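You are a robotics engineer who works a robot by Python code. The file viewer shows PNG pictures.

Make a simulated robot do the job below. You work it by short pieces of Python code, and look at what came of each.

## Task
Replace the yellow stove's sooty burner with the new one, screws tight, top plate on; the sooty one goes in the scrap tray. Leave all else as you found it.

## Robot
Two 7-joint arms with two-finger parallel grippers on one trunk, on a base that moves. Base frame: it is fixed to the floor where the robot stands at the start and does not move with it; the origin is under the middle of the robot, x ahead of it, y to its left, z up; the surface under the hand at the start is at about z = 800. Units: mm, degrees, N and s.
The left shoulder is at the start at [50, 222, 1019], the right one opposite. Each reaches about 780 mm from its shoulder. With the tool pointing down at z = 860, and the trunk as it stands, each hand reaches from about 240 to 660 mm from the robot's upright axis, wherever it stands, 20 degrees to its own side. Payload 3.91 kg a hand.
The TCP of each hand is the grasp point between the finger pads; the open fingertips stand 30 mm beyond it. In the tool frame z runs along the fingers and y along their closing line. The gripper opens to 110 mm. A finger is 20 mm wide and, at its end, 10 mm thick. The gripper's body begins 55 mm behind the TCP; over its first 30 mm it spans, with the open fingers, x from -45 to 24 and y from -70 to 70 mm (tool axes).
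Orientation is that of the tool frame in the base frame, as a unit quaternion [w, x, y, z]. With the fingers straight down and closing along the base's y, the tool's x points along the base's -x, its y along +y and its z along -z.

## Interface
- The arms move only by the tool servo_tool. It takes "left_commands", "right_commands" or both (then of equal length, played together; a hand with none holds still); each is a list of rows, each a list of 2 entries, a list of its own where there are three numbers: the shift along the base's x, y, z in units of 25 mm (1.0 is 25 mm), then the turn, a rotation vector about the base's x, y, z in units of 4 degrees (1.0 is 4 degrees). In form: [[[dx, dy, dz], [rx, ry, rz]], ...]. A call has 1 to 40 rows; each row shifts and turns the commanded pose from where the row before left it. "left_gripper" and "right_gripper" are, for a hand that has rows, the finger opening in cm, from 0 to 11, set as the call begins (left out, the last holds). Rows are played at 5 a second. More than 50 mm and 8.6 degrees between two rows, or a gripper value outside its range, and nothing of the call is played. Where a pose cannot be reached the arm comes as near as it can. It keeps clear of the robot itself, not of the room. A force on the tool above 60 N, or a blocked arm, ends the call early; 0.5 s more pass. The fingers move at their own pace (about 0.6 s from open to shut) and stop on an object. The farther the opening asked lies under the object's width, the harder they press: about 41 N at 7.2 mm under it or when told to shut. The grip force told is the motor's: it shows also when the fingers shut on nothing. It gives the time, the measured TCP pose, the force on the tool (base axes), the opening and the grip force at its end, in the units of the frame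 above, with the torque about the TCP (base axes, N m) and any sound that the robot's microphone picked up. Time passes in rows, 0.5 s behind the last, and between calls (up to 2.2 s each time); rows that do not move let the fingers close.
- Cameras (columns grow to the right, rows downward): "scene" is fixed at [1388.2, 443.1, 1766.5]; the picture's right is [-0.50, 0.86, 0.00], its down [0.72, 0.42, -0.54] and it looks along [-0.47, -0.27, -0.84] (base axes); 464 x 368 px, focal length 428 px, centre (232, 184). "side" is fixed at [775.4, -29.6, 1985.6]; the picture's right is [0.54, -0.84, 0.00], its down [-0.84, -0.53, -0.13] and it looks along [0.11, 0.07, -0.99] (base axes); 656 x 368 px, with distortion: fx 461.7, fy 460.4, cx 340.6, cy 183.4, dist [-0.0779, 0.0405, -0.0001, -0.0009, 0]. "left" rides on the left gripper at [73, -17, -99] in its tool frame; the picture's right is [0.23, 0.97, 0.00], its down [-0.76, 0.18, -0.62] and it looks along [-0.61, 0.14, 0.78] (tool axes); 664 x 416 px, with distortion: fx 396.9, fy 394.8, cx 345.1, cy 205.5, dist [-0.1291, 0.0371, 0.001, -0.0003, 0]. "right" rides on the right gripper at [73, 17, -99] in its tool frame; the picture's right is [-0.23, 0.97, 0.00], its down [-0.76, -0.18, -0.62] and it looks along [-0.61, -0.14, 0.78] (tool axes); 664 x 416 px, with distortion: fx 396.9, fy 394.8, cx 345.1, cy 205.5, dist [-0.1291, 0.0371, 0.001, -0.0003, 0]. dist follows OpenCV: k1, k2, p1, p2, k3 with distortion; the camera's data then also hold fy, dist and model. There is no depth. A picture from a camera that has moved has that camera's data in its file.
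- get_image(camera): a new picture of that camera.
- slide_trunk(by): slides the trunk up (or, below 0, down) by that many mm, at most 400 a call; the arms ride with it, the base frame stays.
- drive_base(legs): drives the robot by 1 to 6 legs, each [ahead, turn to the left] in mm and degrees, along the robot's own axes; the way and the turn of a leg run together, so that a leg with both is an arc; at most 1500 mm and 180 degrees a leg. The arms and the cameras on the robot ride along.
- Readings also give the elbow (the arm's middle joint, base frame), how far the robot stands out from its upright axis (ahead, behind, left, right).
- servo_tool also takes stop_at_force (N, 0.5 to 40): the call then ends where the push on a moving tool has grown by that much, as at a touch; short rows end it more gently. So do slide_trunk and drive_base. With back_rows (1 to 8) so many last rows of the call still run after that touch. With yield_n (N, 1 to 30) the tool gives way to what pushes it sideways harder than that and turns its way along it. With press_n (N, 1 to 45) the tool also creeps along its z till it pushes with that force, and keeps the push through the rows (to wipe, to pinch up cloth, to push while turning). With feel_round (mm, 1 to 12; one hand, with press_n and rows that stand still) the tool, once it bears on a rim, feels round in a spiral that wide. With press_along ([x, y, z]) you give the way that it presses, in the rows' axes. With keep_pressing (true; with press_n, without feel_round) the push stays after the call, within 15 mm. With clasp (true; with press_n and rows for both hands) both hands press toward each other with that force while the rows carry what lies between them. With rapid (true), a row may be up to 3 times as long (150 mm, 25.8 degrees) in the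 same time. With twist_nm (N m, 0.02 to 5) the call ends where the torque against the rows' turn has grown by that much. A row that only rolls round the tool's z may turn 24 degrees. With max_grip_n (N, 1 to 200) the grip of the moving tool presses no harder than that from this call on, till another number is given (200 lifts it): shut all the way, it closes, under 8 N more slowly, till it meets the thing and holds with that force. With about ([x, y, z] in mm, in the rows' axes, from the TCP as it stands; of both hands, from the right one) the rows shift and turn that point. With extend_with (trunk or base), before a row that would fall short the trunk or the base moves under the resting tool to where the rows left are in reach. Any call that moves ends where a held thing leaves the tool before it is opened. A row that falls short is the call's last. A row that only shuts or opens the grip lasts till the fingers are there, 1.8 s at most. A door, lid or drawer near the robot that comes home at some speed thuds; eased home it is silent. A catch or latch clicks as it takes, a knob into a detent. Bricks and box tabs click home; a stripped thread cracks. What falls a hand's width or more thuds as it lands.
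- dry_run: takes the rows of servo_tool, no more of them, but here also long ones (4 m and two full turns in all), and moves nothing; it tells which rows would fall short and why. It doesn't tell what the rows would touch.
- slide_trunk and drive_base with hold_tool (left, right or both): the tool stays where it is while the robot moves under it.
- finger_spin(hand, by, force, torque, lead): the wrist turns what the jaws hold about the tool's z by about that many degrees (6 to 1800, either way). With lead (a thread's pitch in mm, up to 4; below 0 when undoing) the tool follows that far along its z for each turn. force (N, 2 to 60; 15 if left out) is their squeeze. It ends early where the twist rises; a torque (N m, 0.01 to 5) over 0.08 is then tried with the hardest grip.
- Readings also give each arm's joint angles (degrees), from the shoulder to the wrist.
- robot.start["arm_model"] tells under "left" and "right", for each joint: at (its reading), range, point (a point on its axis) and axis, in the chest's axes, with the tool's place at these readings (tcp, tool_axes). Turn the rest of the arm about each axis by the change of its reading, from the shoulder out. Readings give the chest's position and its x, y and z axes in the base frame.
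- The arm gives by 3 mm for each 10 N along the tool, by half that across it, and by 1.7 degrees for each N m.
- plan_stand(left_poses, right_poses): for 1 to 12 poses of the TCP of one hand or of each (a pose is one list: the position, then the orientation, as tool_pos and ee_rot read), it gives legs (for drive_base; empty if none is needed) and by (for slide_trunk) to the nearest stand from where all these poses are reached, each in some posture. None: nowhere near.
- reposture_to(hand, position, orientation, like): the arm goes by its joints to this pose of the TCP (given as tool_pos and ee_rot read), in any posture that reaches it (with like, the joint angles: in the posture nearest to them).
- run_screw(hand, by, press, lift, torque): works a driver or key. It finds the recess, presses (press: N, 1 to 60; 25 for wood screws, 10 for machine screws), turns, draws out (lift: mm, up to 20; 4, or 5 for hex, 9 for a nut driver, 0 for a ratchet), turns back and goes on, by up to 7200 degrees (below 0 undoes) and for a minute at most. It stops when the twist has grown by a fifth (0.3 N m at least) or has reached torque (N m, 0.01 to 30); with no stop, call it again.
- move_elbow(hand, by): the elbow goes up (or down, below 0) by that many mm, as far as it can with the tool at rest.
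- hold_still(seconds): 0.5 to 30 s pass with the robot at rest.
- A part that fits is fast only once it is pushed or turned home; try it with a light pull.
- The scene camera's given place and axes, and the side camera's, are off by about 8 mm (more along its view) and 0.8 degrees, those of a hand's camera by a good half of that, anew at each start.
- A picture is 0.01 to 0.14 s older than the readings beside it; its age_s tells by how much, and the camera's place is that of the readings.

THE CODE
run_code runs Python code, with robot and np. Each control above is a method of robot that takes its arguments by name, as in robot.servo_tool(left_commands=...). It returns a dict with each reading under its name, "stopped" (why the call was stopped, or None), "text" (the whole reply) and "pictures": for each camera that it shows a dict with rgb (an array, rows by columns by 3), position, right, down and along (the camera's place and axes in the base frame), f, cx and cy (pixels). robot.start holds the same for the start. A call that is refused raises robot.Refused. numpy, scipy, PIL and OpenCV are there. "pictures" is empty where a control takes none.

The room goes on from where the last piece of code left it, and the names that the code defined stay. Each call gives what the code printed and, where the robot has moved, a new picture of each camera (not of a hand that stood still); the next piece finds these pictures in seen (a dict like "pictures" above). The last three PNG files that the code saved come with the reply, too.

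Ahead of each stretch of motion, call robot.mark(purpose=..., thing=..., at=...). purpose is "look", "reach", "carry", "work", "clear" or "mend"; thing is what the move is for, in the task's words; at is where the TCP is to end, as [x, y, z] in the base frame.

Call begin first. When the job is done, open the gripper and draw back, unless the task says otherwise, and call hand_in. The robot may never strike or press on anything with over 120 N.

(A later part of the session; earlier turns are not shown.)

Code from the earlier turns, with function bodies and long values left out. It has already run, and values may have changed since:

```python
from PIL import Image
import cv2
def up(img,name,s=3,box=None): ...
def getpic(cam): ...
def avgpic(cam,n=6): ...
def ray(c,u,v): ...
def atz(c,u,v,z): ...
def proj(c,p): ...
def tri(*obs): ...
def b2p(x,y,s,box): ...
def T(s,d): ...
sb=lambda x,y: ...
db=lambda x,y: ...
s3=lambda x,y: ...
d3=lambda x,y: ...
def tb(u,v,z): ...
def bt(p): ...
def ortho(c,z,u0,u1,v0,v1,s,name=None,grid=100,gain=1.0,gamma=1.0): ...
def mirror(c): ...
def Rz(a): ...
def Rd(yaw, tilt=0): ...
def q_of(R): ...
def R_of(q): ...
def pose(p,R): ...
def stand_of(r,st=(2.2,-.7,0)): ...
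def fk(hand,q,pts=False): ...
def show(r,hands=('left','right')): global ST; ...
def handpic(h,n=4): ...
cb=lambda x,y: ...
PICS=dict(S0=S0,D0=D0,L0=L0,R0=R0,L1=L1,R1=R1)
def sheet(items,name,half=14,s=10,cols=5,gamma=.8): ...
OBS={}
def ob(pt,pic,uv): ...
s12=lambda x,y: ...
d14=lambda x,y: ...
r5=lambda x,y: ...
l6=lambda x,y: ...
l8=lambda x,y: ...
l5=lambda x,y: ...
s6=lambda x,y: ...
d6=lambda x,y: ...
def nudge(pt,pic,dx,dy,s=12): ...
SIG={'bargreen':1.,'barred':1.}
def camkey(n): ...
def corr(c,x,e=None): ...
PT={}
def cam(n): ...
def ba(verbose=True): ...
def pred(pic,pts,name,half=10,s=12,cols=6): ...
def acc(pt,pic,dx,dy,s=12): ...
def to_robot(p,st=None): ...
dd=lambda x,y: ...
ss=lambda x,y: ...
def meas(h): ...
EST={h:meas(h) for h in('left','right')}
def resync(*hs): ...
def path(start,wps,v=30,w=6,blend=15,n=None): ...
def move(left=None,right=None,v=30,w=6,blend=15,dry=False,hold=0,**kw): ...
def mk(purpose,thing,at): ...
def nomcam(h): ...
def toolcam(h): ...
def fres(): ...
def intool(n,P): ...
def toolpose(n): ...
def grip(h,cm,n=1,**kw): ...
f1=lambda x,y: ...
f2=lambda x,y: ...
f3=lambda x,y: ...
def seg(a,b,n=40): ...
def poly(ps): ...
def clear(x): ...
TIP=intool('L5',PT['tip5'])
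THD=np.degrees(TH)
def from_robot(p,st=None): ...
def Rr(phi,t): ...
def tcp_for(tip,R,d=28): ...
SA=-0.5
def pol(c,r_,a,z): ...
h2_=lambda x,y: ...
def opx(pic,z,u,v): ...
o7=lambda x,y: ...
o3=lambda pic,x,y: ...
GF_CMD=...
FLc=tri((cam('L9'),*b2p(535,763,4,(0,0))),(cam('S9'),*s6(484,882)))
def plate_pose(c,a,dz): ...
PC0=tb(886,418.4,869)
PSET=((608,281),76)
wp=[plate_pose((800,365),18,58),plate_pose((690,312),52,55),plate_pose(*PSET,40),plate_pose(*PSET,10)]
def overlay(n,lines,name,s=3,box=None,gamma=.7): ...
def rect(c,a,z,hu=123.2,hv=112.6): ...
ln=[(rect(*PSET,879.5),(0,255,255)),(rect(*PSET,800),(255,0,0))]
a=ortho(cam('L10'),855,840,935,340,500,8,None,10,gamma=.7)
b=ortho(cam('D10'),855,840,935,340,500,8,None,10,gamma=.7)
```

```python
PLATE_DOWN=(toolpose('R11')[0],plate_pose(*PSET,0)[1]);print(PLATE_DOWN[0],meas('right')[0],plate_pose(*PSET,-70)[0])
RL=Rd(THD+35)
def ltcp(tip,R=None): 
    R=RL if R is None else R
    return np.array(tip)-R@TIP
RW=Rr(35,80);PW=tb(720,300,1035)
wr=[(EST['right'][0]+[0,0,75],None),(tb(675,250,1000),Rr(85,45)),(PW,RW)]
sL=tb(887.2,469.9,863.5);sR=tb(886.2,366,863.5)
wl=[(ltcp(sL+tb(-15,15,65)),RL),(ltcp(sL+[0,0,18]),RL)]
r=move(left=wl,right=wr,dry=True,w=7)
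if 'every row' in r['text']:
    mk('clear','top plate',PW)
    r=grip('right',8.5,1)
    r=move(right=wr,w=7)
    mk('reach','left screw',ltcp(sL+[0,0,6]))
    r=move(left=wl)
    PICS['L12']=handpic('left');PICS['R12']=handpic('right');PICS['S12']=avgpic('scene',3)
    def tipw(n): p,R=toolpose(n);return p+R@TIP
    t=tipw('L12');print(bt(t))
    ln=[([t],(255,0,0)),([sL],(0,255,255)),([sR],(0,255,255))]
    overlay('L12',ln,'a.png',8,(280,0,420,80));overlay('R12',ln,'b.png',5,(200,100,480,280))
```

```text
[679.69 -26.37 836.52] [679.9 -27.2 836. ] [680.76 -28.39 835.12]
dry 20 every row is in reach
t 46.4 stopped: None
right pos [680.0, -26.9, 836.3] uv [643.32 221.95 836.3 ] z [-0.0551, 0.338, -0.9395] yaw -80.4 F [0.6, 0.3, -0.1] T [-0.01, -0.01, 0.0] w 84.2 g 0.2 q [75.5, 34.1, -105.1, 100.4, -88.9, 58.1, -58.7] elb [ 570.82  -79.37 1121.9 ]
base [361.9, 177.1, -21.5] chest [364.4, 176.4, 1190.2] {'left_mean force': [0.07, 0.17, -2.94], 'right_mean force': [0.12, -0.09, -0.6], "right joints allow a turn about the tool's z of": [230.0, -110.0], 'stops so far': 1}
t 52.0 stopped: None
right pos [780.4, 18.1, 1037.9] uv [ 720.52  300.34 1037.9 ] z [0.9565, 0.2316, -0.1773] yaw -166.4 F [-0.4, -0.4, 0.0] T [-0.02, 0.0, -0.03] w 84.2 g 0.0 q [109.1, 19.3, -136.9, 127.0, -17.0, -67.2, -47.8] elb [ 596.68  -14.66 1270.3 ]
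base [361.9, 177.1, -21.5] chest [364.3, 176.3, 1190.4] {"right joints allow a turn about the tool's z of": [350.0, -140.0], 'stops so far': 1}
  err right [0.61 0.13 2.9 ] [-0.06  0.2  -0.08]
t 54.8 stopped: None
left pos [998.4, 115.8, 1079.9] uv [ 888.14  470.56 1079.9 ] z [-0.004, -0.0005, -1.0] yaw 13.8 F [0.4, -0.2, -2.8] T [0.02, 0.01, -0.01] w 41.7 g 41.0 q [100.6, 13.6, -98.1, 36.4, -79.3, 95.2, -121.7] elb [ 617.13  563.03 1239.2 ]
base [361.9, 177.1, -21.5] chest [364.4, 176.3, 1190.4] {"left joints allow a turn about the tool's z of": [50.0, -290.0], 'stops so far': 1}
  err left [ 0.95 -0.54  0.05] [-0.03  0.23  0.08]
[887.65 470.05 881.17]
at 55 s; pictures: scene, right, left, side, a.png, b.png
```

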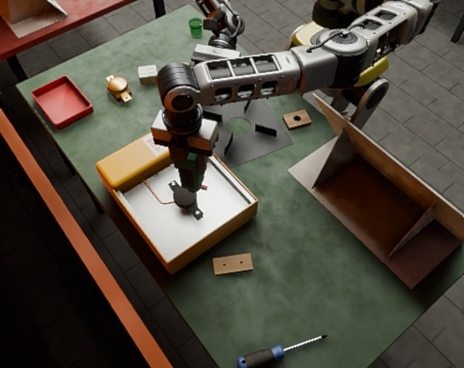

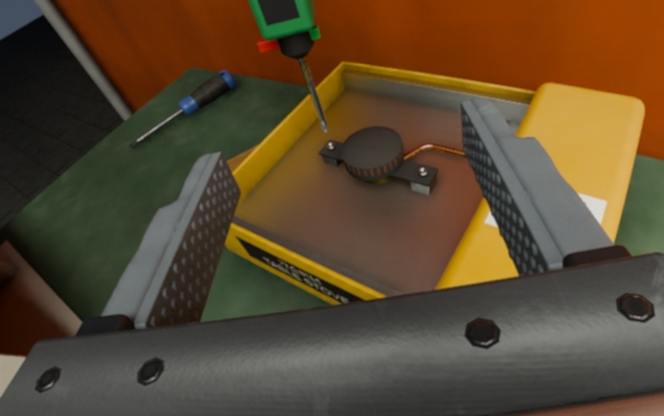

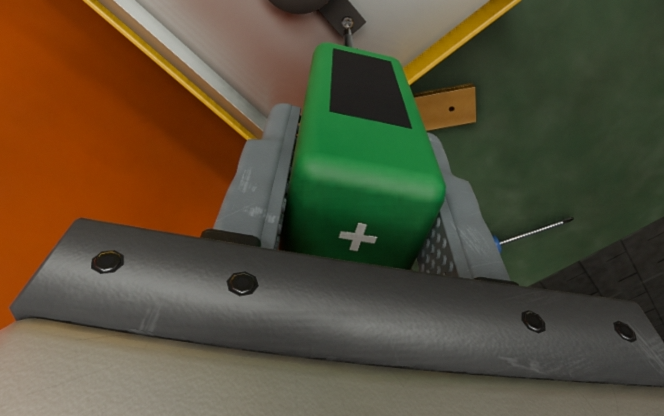

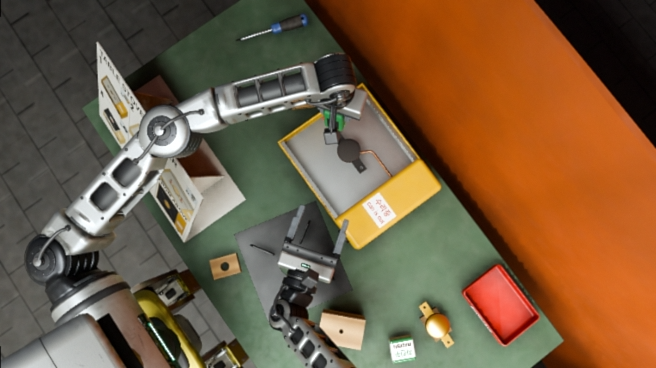

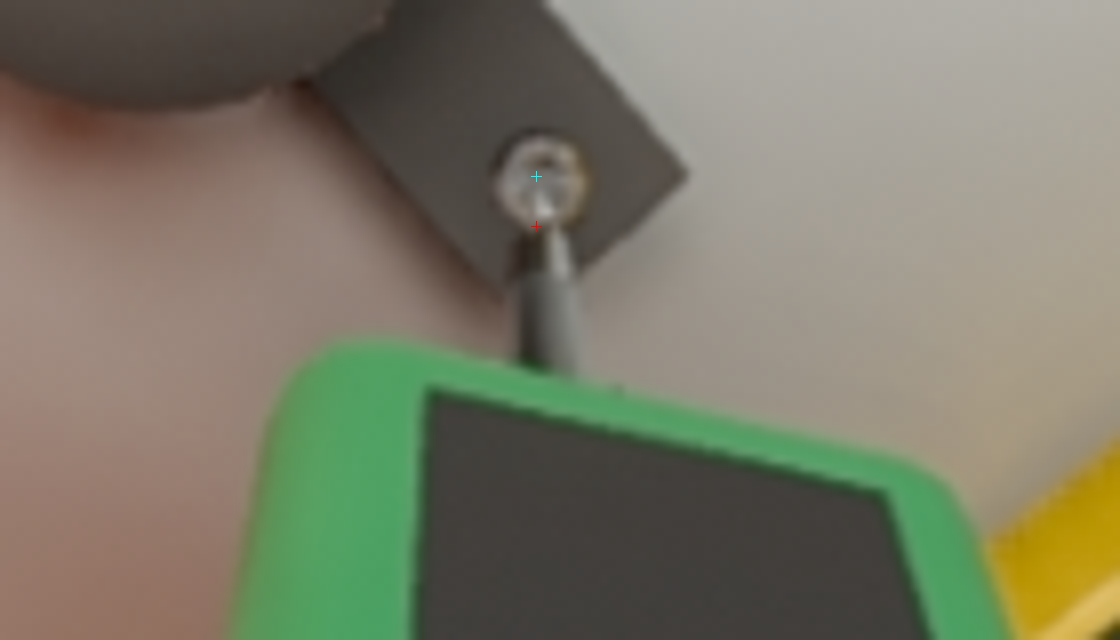

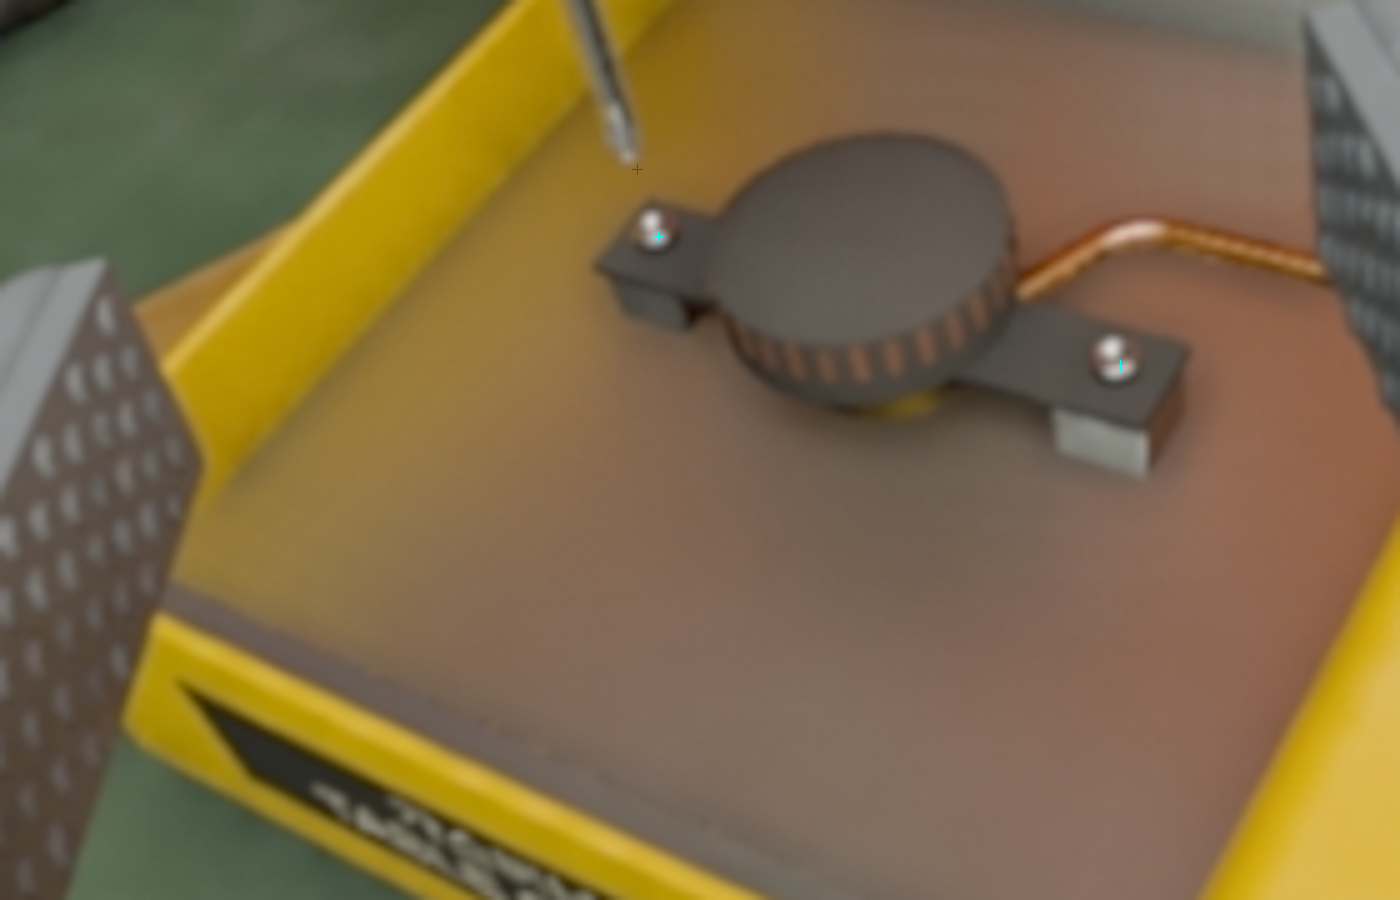

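```python
g1=lambda x,y:b2p(x,y,8,(280,0));g2=lambda x,y:b2p(x,y,5,(200,100))
ob('sL','L12',g1(541,183));ob('sL','R12',g2(654,226));ob('sR','R12',g2(1116,355))
ob('tip12','L12',OBS[('tip5','L5')]);ob('tip12','R12',g2(631,162));SIG['tip12']=.5
ob('svNL','R12',g2(118,545)) if False else None
ob('earLn','L12',g1(690,174));ob('earLn','R12',g2(594,263));ob('earLn','L10',b2p(715,232,5,(0,0)));SIG['earLn']=.6
ba(['sL','sR','tip12','earLn','h1','h2'])
print(intool('L12',PT['tip12']),intool('L5',PT['tip5']),intool('L12',PT['sL']))
TIP=intool('L5',PT['tip5'])
d=PT['sL']+[0,0,6]-tipw('L12');print(d)
if np.linalg.norm(d[:2])<2.5:
    r=move(left=[(EST['left'][0]+d,None)],v=10)
    AIM_L=EST['left']
    mk('work','left screw',EST['left'][0])
    try:
        r=robot.run_screw(hand='left',by=-3600,press=12,lift=8);show(r,('left',));resync('left')
    except Exception as e: print('ERR',e)
    PICS['L13']=handpic('left');PICS['R13']=handpic('right')
    overlay('L13',[],'a.png',8,(280,0,420,80));overlay('R13',[],'b.png',5,(220,0,460,210))
```

```text
cost 56.446724235613274 192
scene [ 1.71 -3.27 15.72 -0.38 -0.31  0.6 ] +- [2.6  3.57 2.19 0.18 0.13 0.1 ]
side [ 2.84  1.17 -2.42 -0.14  0.19  0.41] +- [2.97 3.41 1.39 0.17 0.15 0.08]
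left [-3.39  2.56 -2.26 -0.1   0.12  0.46] +- [0.38 0.38 0.61 0.09 0.08 0.08]
right [ 0.81 -3.64  6.1  -0.72  0.2  -0.13] +- [0.38 0.38 0.63 0.09 0.08 0.1 ]
h1 [1060.56  224.02  809.05] uv [906.74 593.97 809.05] +- [0.8 0.7 1.3]
h2 [1035.5   255.37  809.58] uv [872.   614.07 809.58] +- [0.8 0.7 1.3]
sL [997.37 115.93 864.81] uv [887.13 470.31 864.81] +- [0.6 0.5 1. ]
sR [958.22  19.38 865.47] uv [885.72 366.13 865.47] +- [0.8 0.6 1.2]
tip12 [996.93 115.6  882.75] uv [886.84 469.84 882.75] +- [0.8 0.6 1.3]
earLn [991.06 128.88 860.68] uv [876.55 480.08 860.68] +- [0.7 0.6 1.2]
  res phole L6 [-0.15 -1.18]
[  1.02  -0.41 196.73] [  0.46  -0.41 198.42] [  0.48  -0.21 214.68]
[ -0.11   0.2  -10.26]
t 56.0 stopped: None
left pos [997.6, 116.2, 1068.3] uv [ 887.25  470.64 1068.3 ] z [-0.004, -0.0005, -1.0] yaw 13.8 F [0.6, -0.1, -4.0] T [-0.03, -0.02, -0.03] w 41.7 g 40.9 q [99.7, 14.6, -98.2, 38.5, -79.6, 94.0, -120.6] elb [ 619.79  571.91 1236.4 ]
base [361.9, 177.1, -21.5] chest [364.4, 176.2, 1190.4] {"left joints allow a turn about the tool's z of": [50.0, -290.0], 'stops so far': 1}
  err left [-0.03 -0.17 -1.31] [-0.02  0.16  0.06]
t 74.8 stopped: the twist has grown
left pos [995.9, 116.3, 1059.7] uv [ 885.63  470.12 1059.7 ] z [0.0062, -0.0011, -1.0] yaw 16.3 F [0.2, 0.0, -4.5] T [0.03, -0.06, 0.1] w 41.7 g 40.5 q [99.0, 15.9, -98.2, 41.4, -80.2, 92.4, -116.7] elb [ 616.1   574.76 1235.5 ]
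base [361.9, 177.1, -21.5] chest [364.6, 176.2, 1190.4] {'heard': 'click, click', 'stops so far': 1, 'turned': 0.0}
at 75 s; pictures: scene, left, side, a.png, b.png
```

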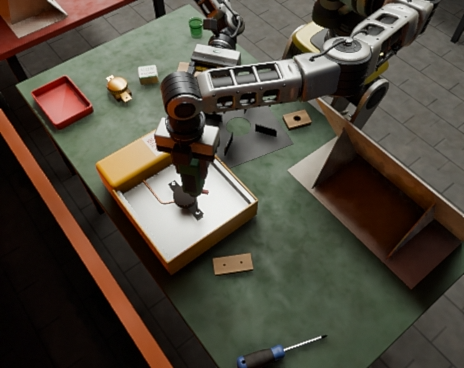

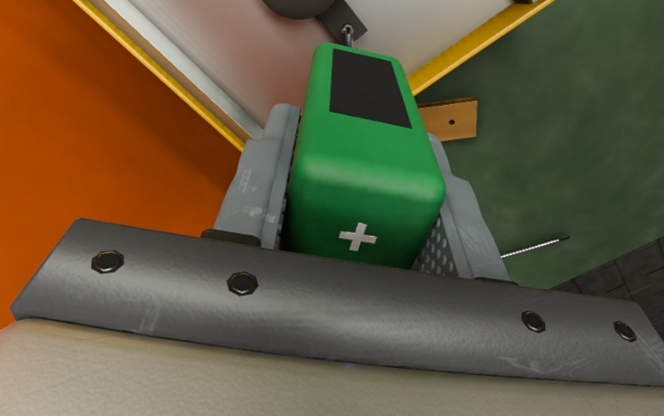

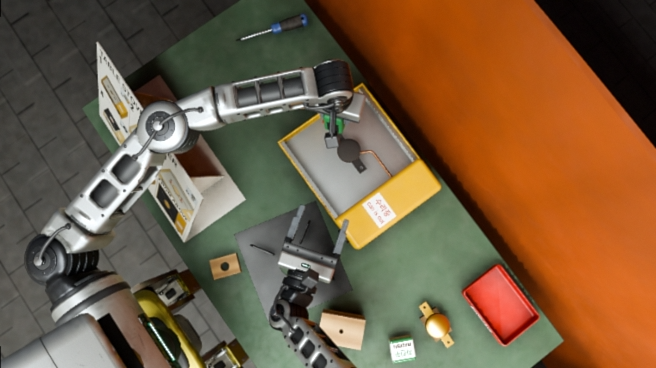

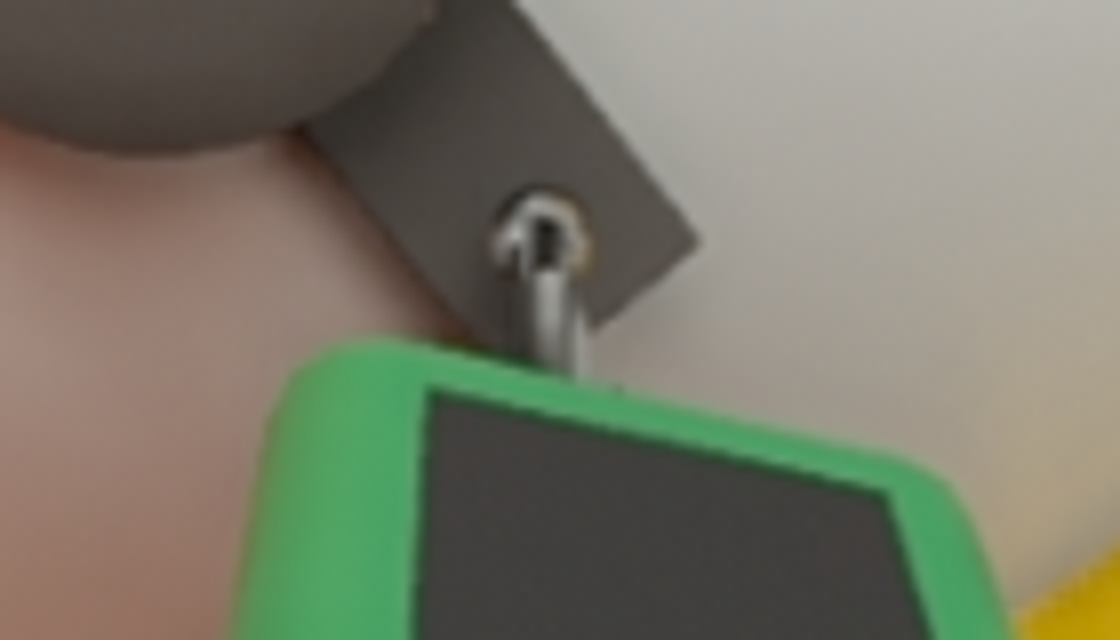

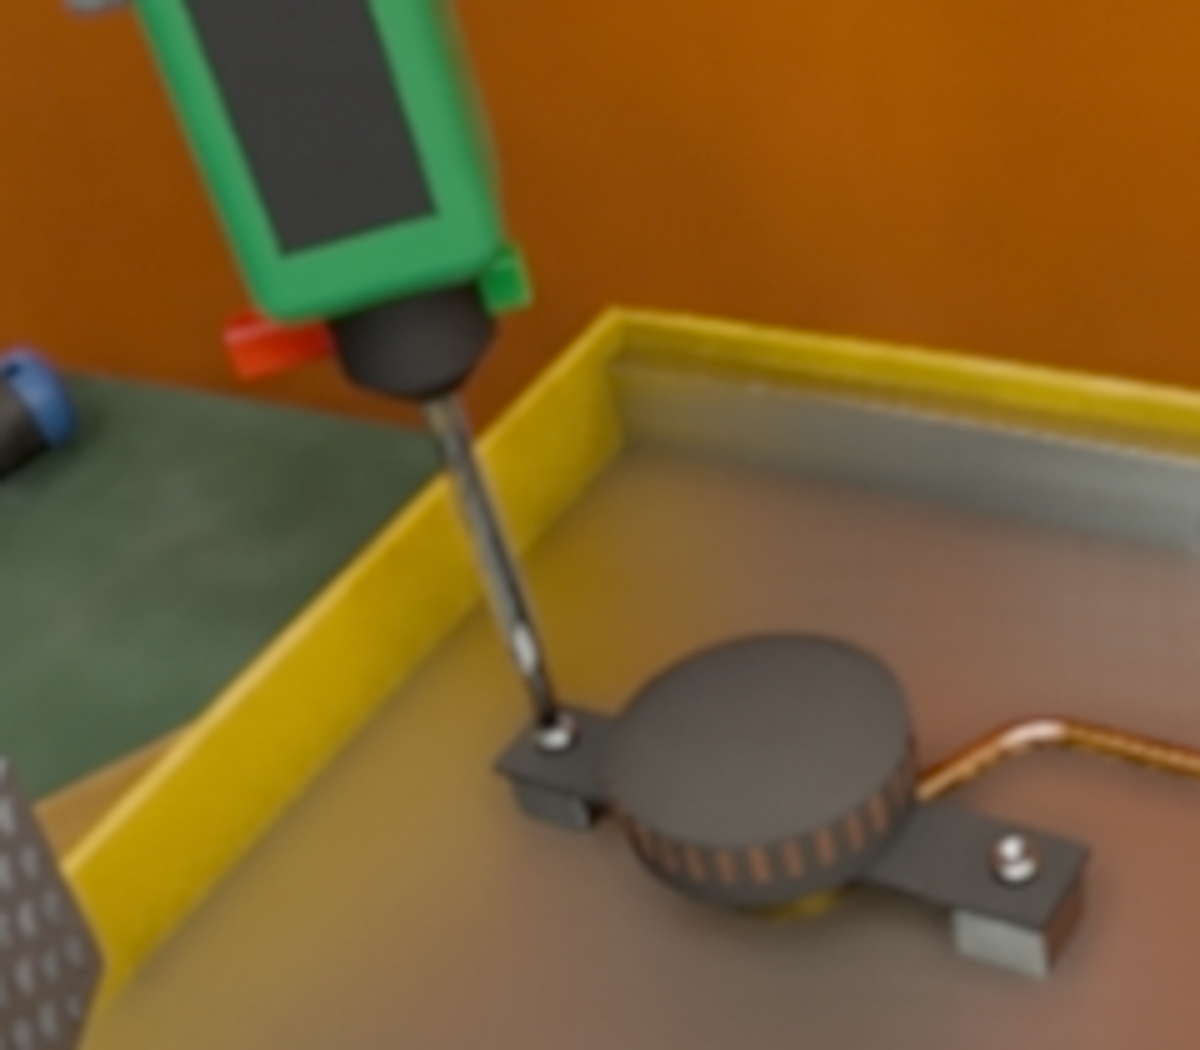

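```python
SEAT_L=toolpose('L13');print('seated tip',bt(tipw('L13')))
g3=lambda x,y:b2p(x,y,5,(220,0))
def on_toolplane(nl,nr,px,x=0.):
    p,R=toolpose(nl);o,d=ray(cam(nr),*px);o=R.T@(o-p);d=R.T@d;return o+d*(x-o[0])/d[0]
for nm,px,x in [('red top',(228,345),4),('red bot',(240,379),4),('green top',(520,268),4),('green bot',(532,302),4),('body bot',(380,302),18)]: print(nm,on_toolplane('L13','R13',g3(*px),x))
pl=AIM_L[0]+[0,0,3]
RB=Rr(35,85)
def barpose(pl,y): return (pl+RL@np.array([0,y,104.5])-RB[:,2]*14,RB)
b0=barpose(pl,2)
wr=[(b0[0]-RB[:,2]*60,RB),b0]
r=move(right=wr+[barpose(pl,-26)],dry=True)
if 'every row' in r['text']:
    mk('reach',"driver's direction bar",b0[0])
    r=move(left=[(EST['left'][0]+[0,0,6],None),(pl,RL)],v=10,blend=0)
    r=move(right=wr,v=26)
    PICS['L14']=handpic('left');PICS['R14']=handpic('right')
    p,R=toolpose('L14');pr,Rr_=toolpose('R14')
    for q in [(10,-42,14),(-10,-42,14),(10,42,14)]: print(q,R.T@(pr+Rr_@np.array(q)-p))
    overlay('R14',[([p+R@np.array(q)],(0,255,255)) for q in [(4,31,92),(4,31,100),(4,-20,92),(4,-20,100)]],'a.png',2)
```

```text
seated tip [886.45 468.37 860.82]
red top [ 4.   31.17 90.76]
red bot [ 4.   31.54 97.47]
green top [  4.   -19.98  90.9 ]
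green bot [  4.   -20.29  97.48]
body bot [18.    1.78 83.29]
dry 11 every row is in reach
t 76.1 stopped: None
left pos [998.2, 115.6, 1068.9] uv [ 888.02  470.3  1068.9 ] z [0.0008, -0.0059, -1.0] yaw 14.7 F [0.5, -2.7, -12.1] T [-0.08, -0.09, 0.56] w 41.7 g 40.8 q [99.7, 14.9, -97.8, 38.8, -79.9, 93.7, -119.7] elb [ 616.26  569.67 1236.  ]
base [361.9, 177.1, -21.5] chest [365.1, 175.5, 1189.4] {"left joints allow a turn about the tool's z of": [50.0, -290.0], 'stops so far': 1}
  err left [ 0.58 -0.72 -3.32] [-0.34 -0.04  1.  ]
t 79.6 stopped: None
right pos [984.3, 116.0, 971.6] uv [874.93 465.62 971.6 ] z [0.9676, 0.2349, -0.0928] yaw -166.3 F [-0.3, 0.5, 0.1] T [0.01, 0.0, -0.01] w 84.2 g 0.0 q [80.9, -8.7, -121.5, 59.8, -24.5, -40.3, -47.4] elb [ 609.59  131.73 1133.9 ]
base [361.9, 177.1, -21.5] chest [365.1, 176.2, 1191.8] {"right joints allow a turn about the tool's z of": [260.0, -140.0], 'stops so far': 1}
  err right [0.7  1.04 2.66] [-0.25  0.28 -0.04]
(10, -42, 14) [-1.6  46.75 91.  ]
(-10, -42, 14) [  0.15  46.75 110.92]
(10, 42, 14) [ -1.88 -37.25  91.01]
at 80 s; pictures: scene, right, left, side, a.png
```

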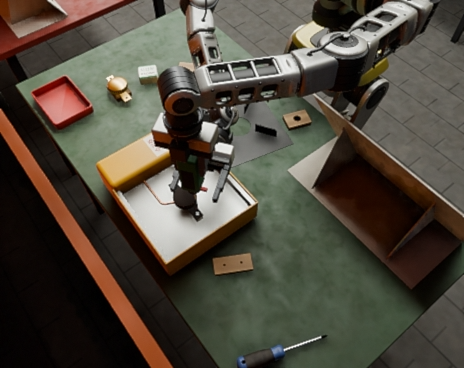

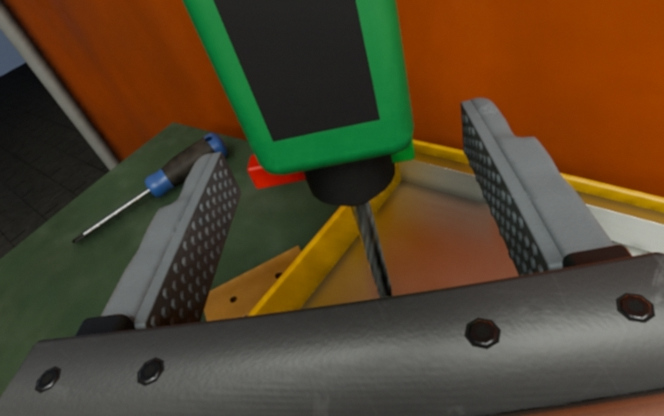

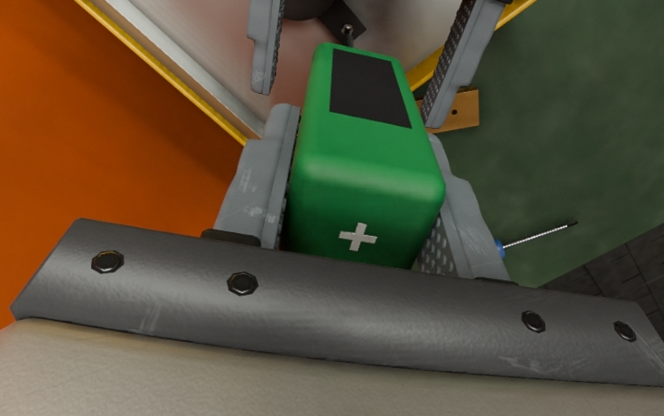

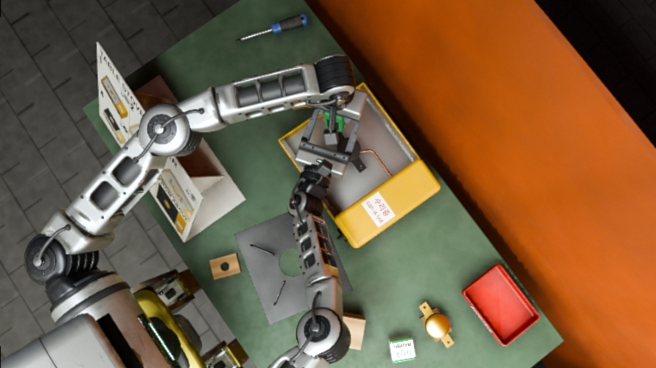

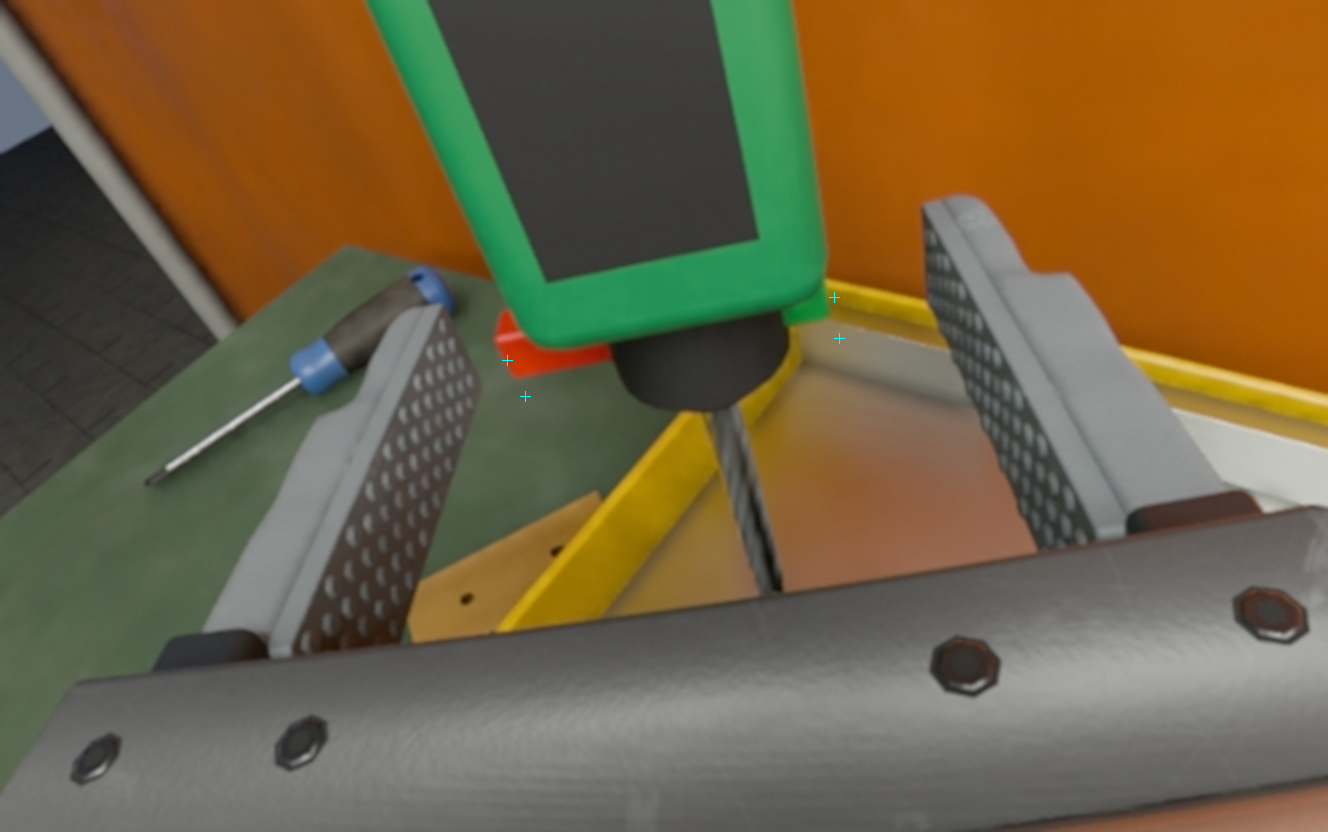

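```python
show(r,('left',))
PICS['S14']=avgpic('scene',4);PICS['D14']=avgpic('side',4)
overlay('L14',[([PT['sL']],(0,255,255)),([PT['earLn']],(0,255,255))],'a.png',8,(280,0,420,80))
mk_=[([PT[k]],(0,255,255)) for k in('svNL','svFL','sL','sR')]
Image.fromarray(np.hstack([overlay('S12',mk_,None,4,(85,105,275,290)),overlay('S14',mk_,None,4,(85,105,275,290))])).save('b.png')
```

```text
t 79.6 stopped: None
left pos [998.4, 116.3, 1073.2] uv [ 887.95  471.03 1073.2 ] z [-0.0057, -0.0027, -1.0] yaw 13.6 F [-0.4, 0.5, -3.4] T [-0.02, 0.0, -0.01] w 41.7 g 40.1 q [99.8, 14.3, -97.7, 37.7, -79.8, 94.4, -121.4] elb [ 619.55  569.77 1239.7 ]
base [361.9, 177.1, -21.5] chest [365.1, 176.2, 1191.8] {"right joints allow a turn about the tool's z of": [260.0, -140.0], 'stops so far': 1}
at 80 s; pictures: a.png, b.png
```

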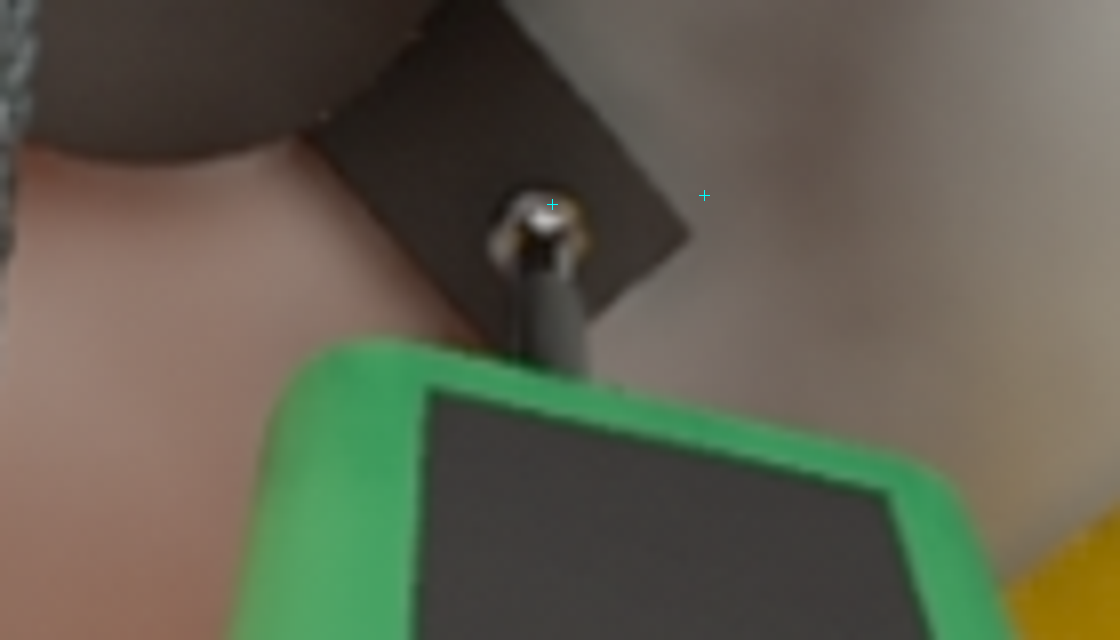

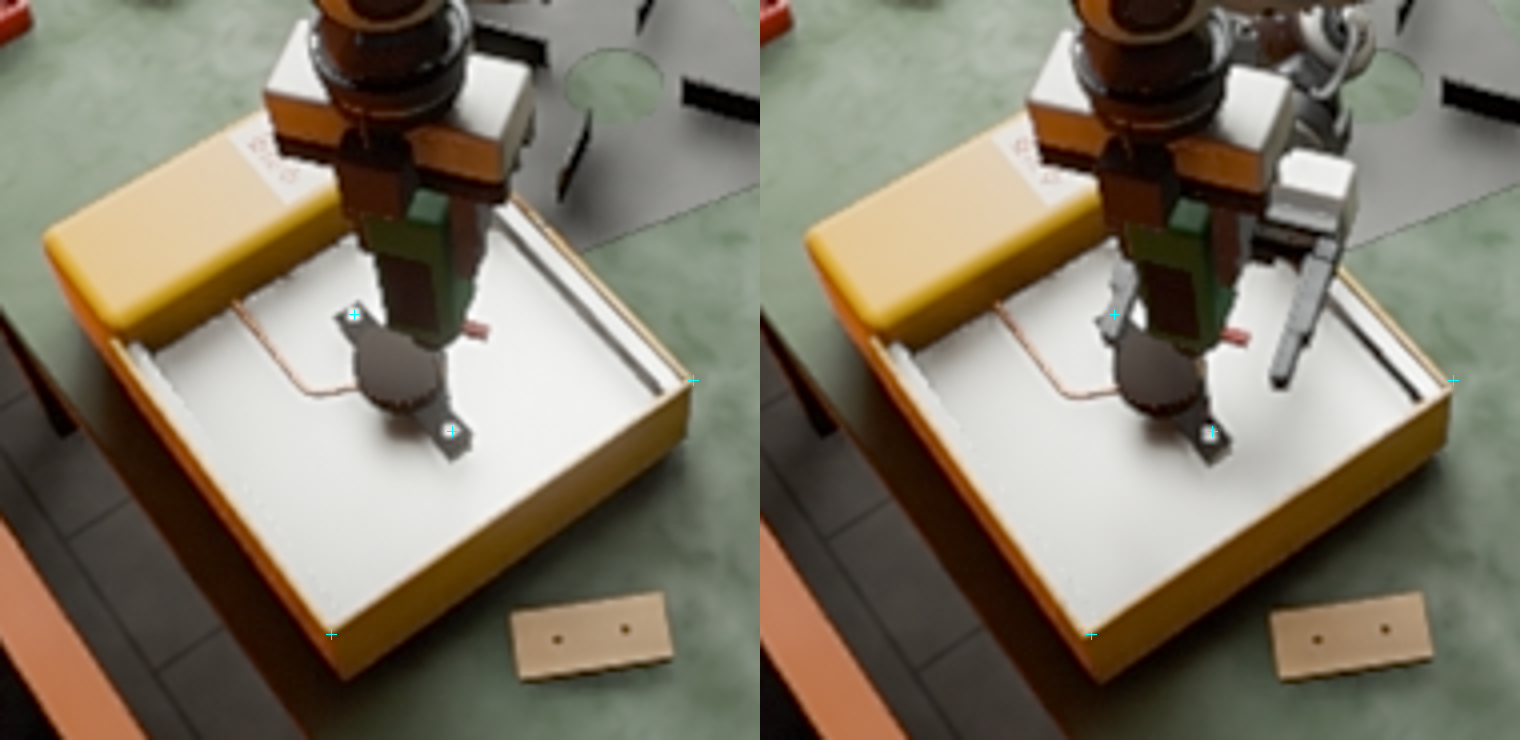

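```python
EST['left']=(toolpose('L14')[0]*.5+.5*pl,RL)
pr0=EST['right'][0].copy()
mk('work',"driver's direction bar",pr0-RL[:,1]*27.5)
r=move(right=[(pr0-RL[:,1]*27.5,None)],v=4,stop_at_force=10);show(r,('left',))
PICS['R15']=handpic('right');PICS['L15']=handpic('left');overlay('R15',[],'a.png',2)
```

```text
t 81.7 stopped: None
right pos [988.4, 90.0, 973.4] uv [888.19 442.89 973.4 ] z [0.9673, 0.2366, -0.0913] yaw -166.2 F [-1.0, 3.1, 1.0] T [0.07, 0.01, 0.0] w 84.6 g 0.7 q [81.1, -5.5, -121.1, 60.2, -27.9, -38.2, -44.8] elb [ 611.05  115.88 1132.5 ]
base [361.9, 177.1, -21.5] chest [365.0, 176.2, 1191.8] {"right joints allow a turn about the tool's z of": [290.0, -150.0], 'heard': 'click', 'stops so far': 1}
  err right [-1.92  1.44  3.66] [-0.08  0.13  0.06]
t 81.7 stopped: None
left pos [999.0, 116.4, 1072.9] uv [ 888.48  471.34 1072.9 ] z [-0.0008, -0.0102, -0.9999] yaw 13.6 F [0.8, -2.6, -4.9] T [-0.25, -0.04, 0.03] w 41.7 g 40.6 q [99.7, 14.4, -97.6, 37.7, -79.7, 94.0, -121.4] elb [ 619.53  567.62 1240.2 ]
base [361.9, 177.1, -21.5] chest [365.0, 176.2, 1191.8] {"right joints allow a turn about the tool's z of": [290.0, -150.0], 'heard': 'click', 'stops so far': 1}
at 82 s; pictures: scene, right, side, a.png
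```

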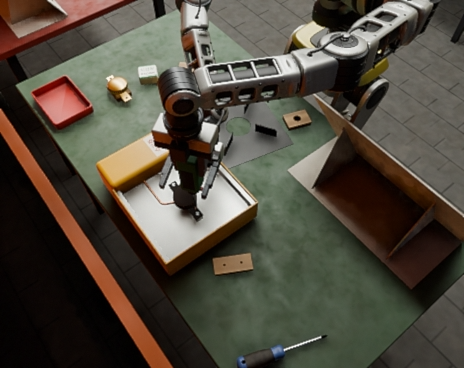

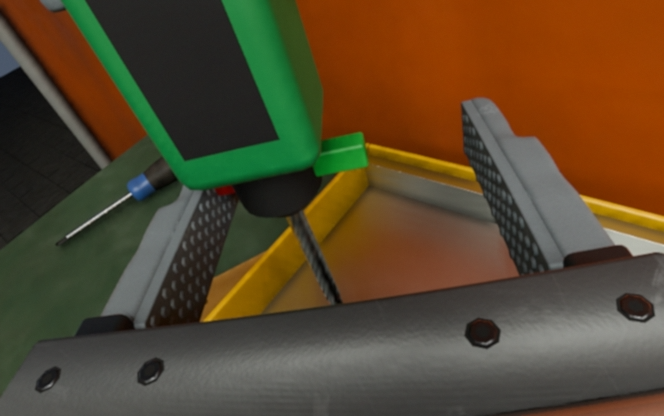

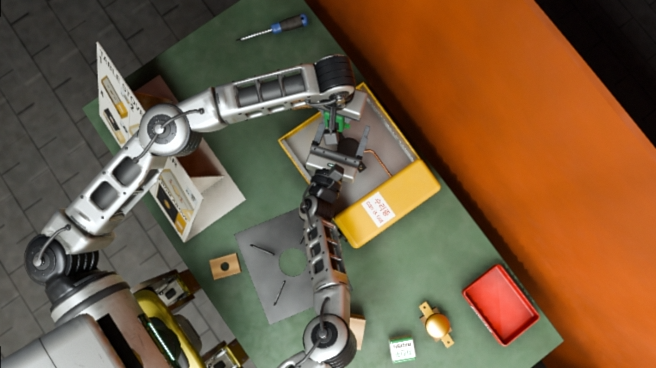

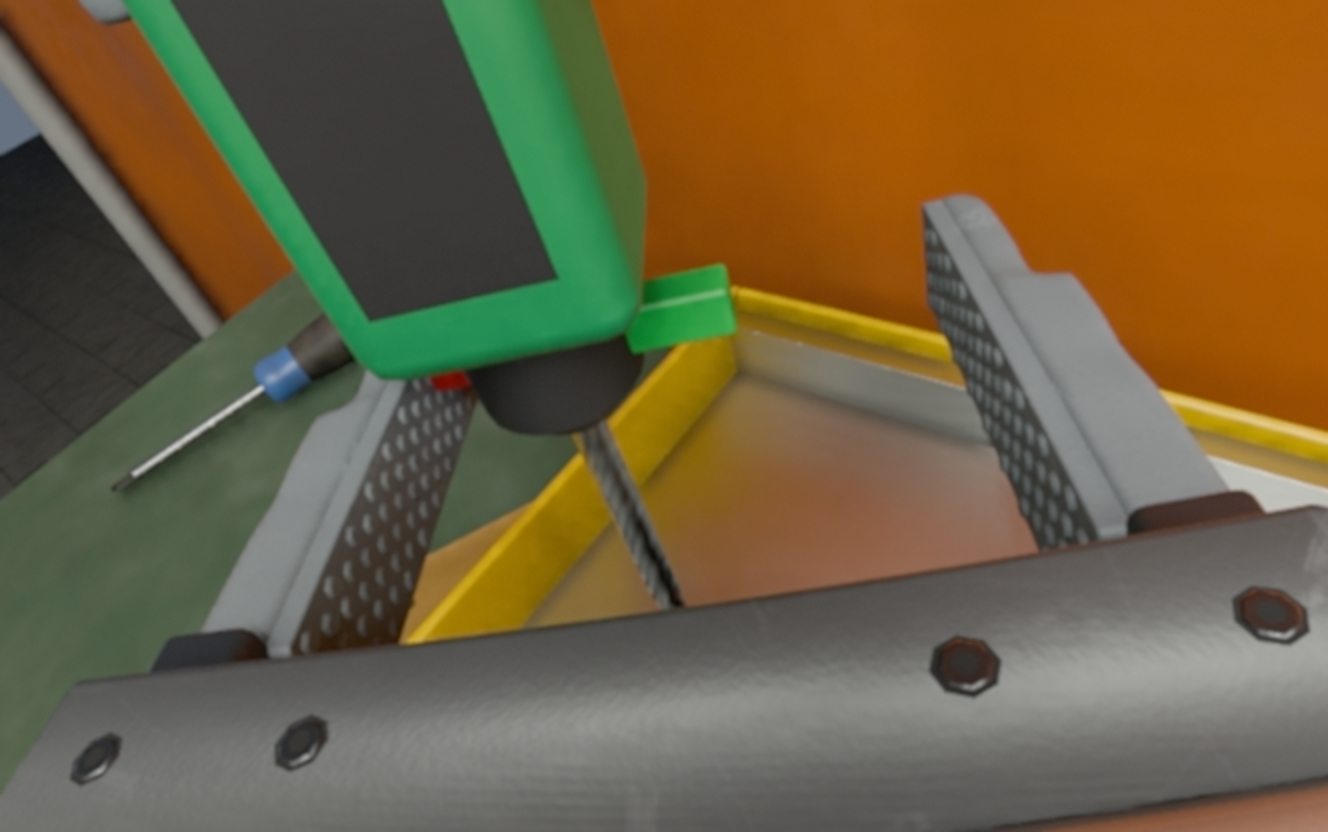

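```python
PW=tb(728,372,1042)
p=EST['right'][0]
mk('clear',"driver's direction bar",PW)
r=move(right=[(p+RL[:,1]*12-RB[:,2]*4,None),(p+RL[:,1]*20-RB[:,2]*60,None),(PW,RW)],v=22,blend=5);show(r,('left',))
PICS['L16']=handpic('left');PICS['R16']=handpic('right');PICS['S16']=avgpic('scene',5);PICS['D16']=avgpic('side',5)
mk_=[([PT[k]],(0,255,255)) for k in('svNL','svFL','sL','sR','h1','h2')]+[([tipw('L16')],(255,0,0))]
overlay('L16',mk_,'a.png',8,(280,0,470,130));overlay('R16',mk_,'b.png',5,(220,50,500,260))
sheet(pred('S16',['svNL','svFL','sL','sR','h1','h2'],None)+pred('D16',['svNL','svFL','sL','sR'],None),'c.png',10,12,6)
```

```text
t 85.2 stopped: None
right pos [813.7, 82.8, 1043.3] uv [ 728.04  372.72 1043.3 ] z [0.9569, 0.2364, -0.1685] yaw -166.2 F [-0.3, 0.0, 0.1] T [0.02, -0.02, -0.01] w 84.7 g 0.0 q [98.3, 12.9, -121.8, 117.8, -9.0, -66.9, -61.1] elb [ 617.46   19.31 1223.3 ]
base [361.9, 177.1, -21.5] chest [365.0, 176.2, 1191.5] {"right joints allow a turn about the tool's z of": [260.0, -150.0], 'stops so far': 1}
  err right [0.3  0.66 1.3 ] [ 0.26 -0.24  0.14]
t 85.2 stopped: None
left pos [999.8, 117.0, 1072.2] uv [ 889.    472.19 1072.2 ] z [-0.0037, -0.0025, -1.0] yaw 13.6 F [0.7, -0.6, -2.7] T [0.01, -0.01, 0.0] w 41.7 g 40.5 q [99.8, 14.2, -97.7, 37.4, -79.8, 94.4, -121.5] elb [ 617.52  566.73 1237.8 ]
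base [361.9, 177.1, -21.5] chest [365.0, 176.2, 1191.5] {"right joints allow a turn about the tool's z of": [260.0, -150.0], 'stops so far': 1}
at 85 s; pictures: scene, right, side, a.png, b.png, c.png
```

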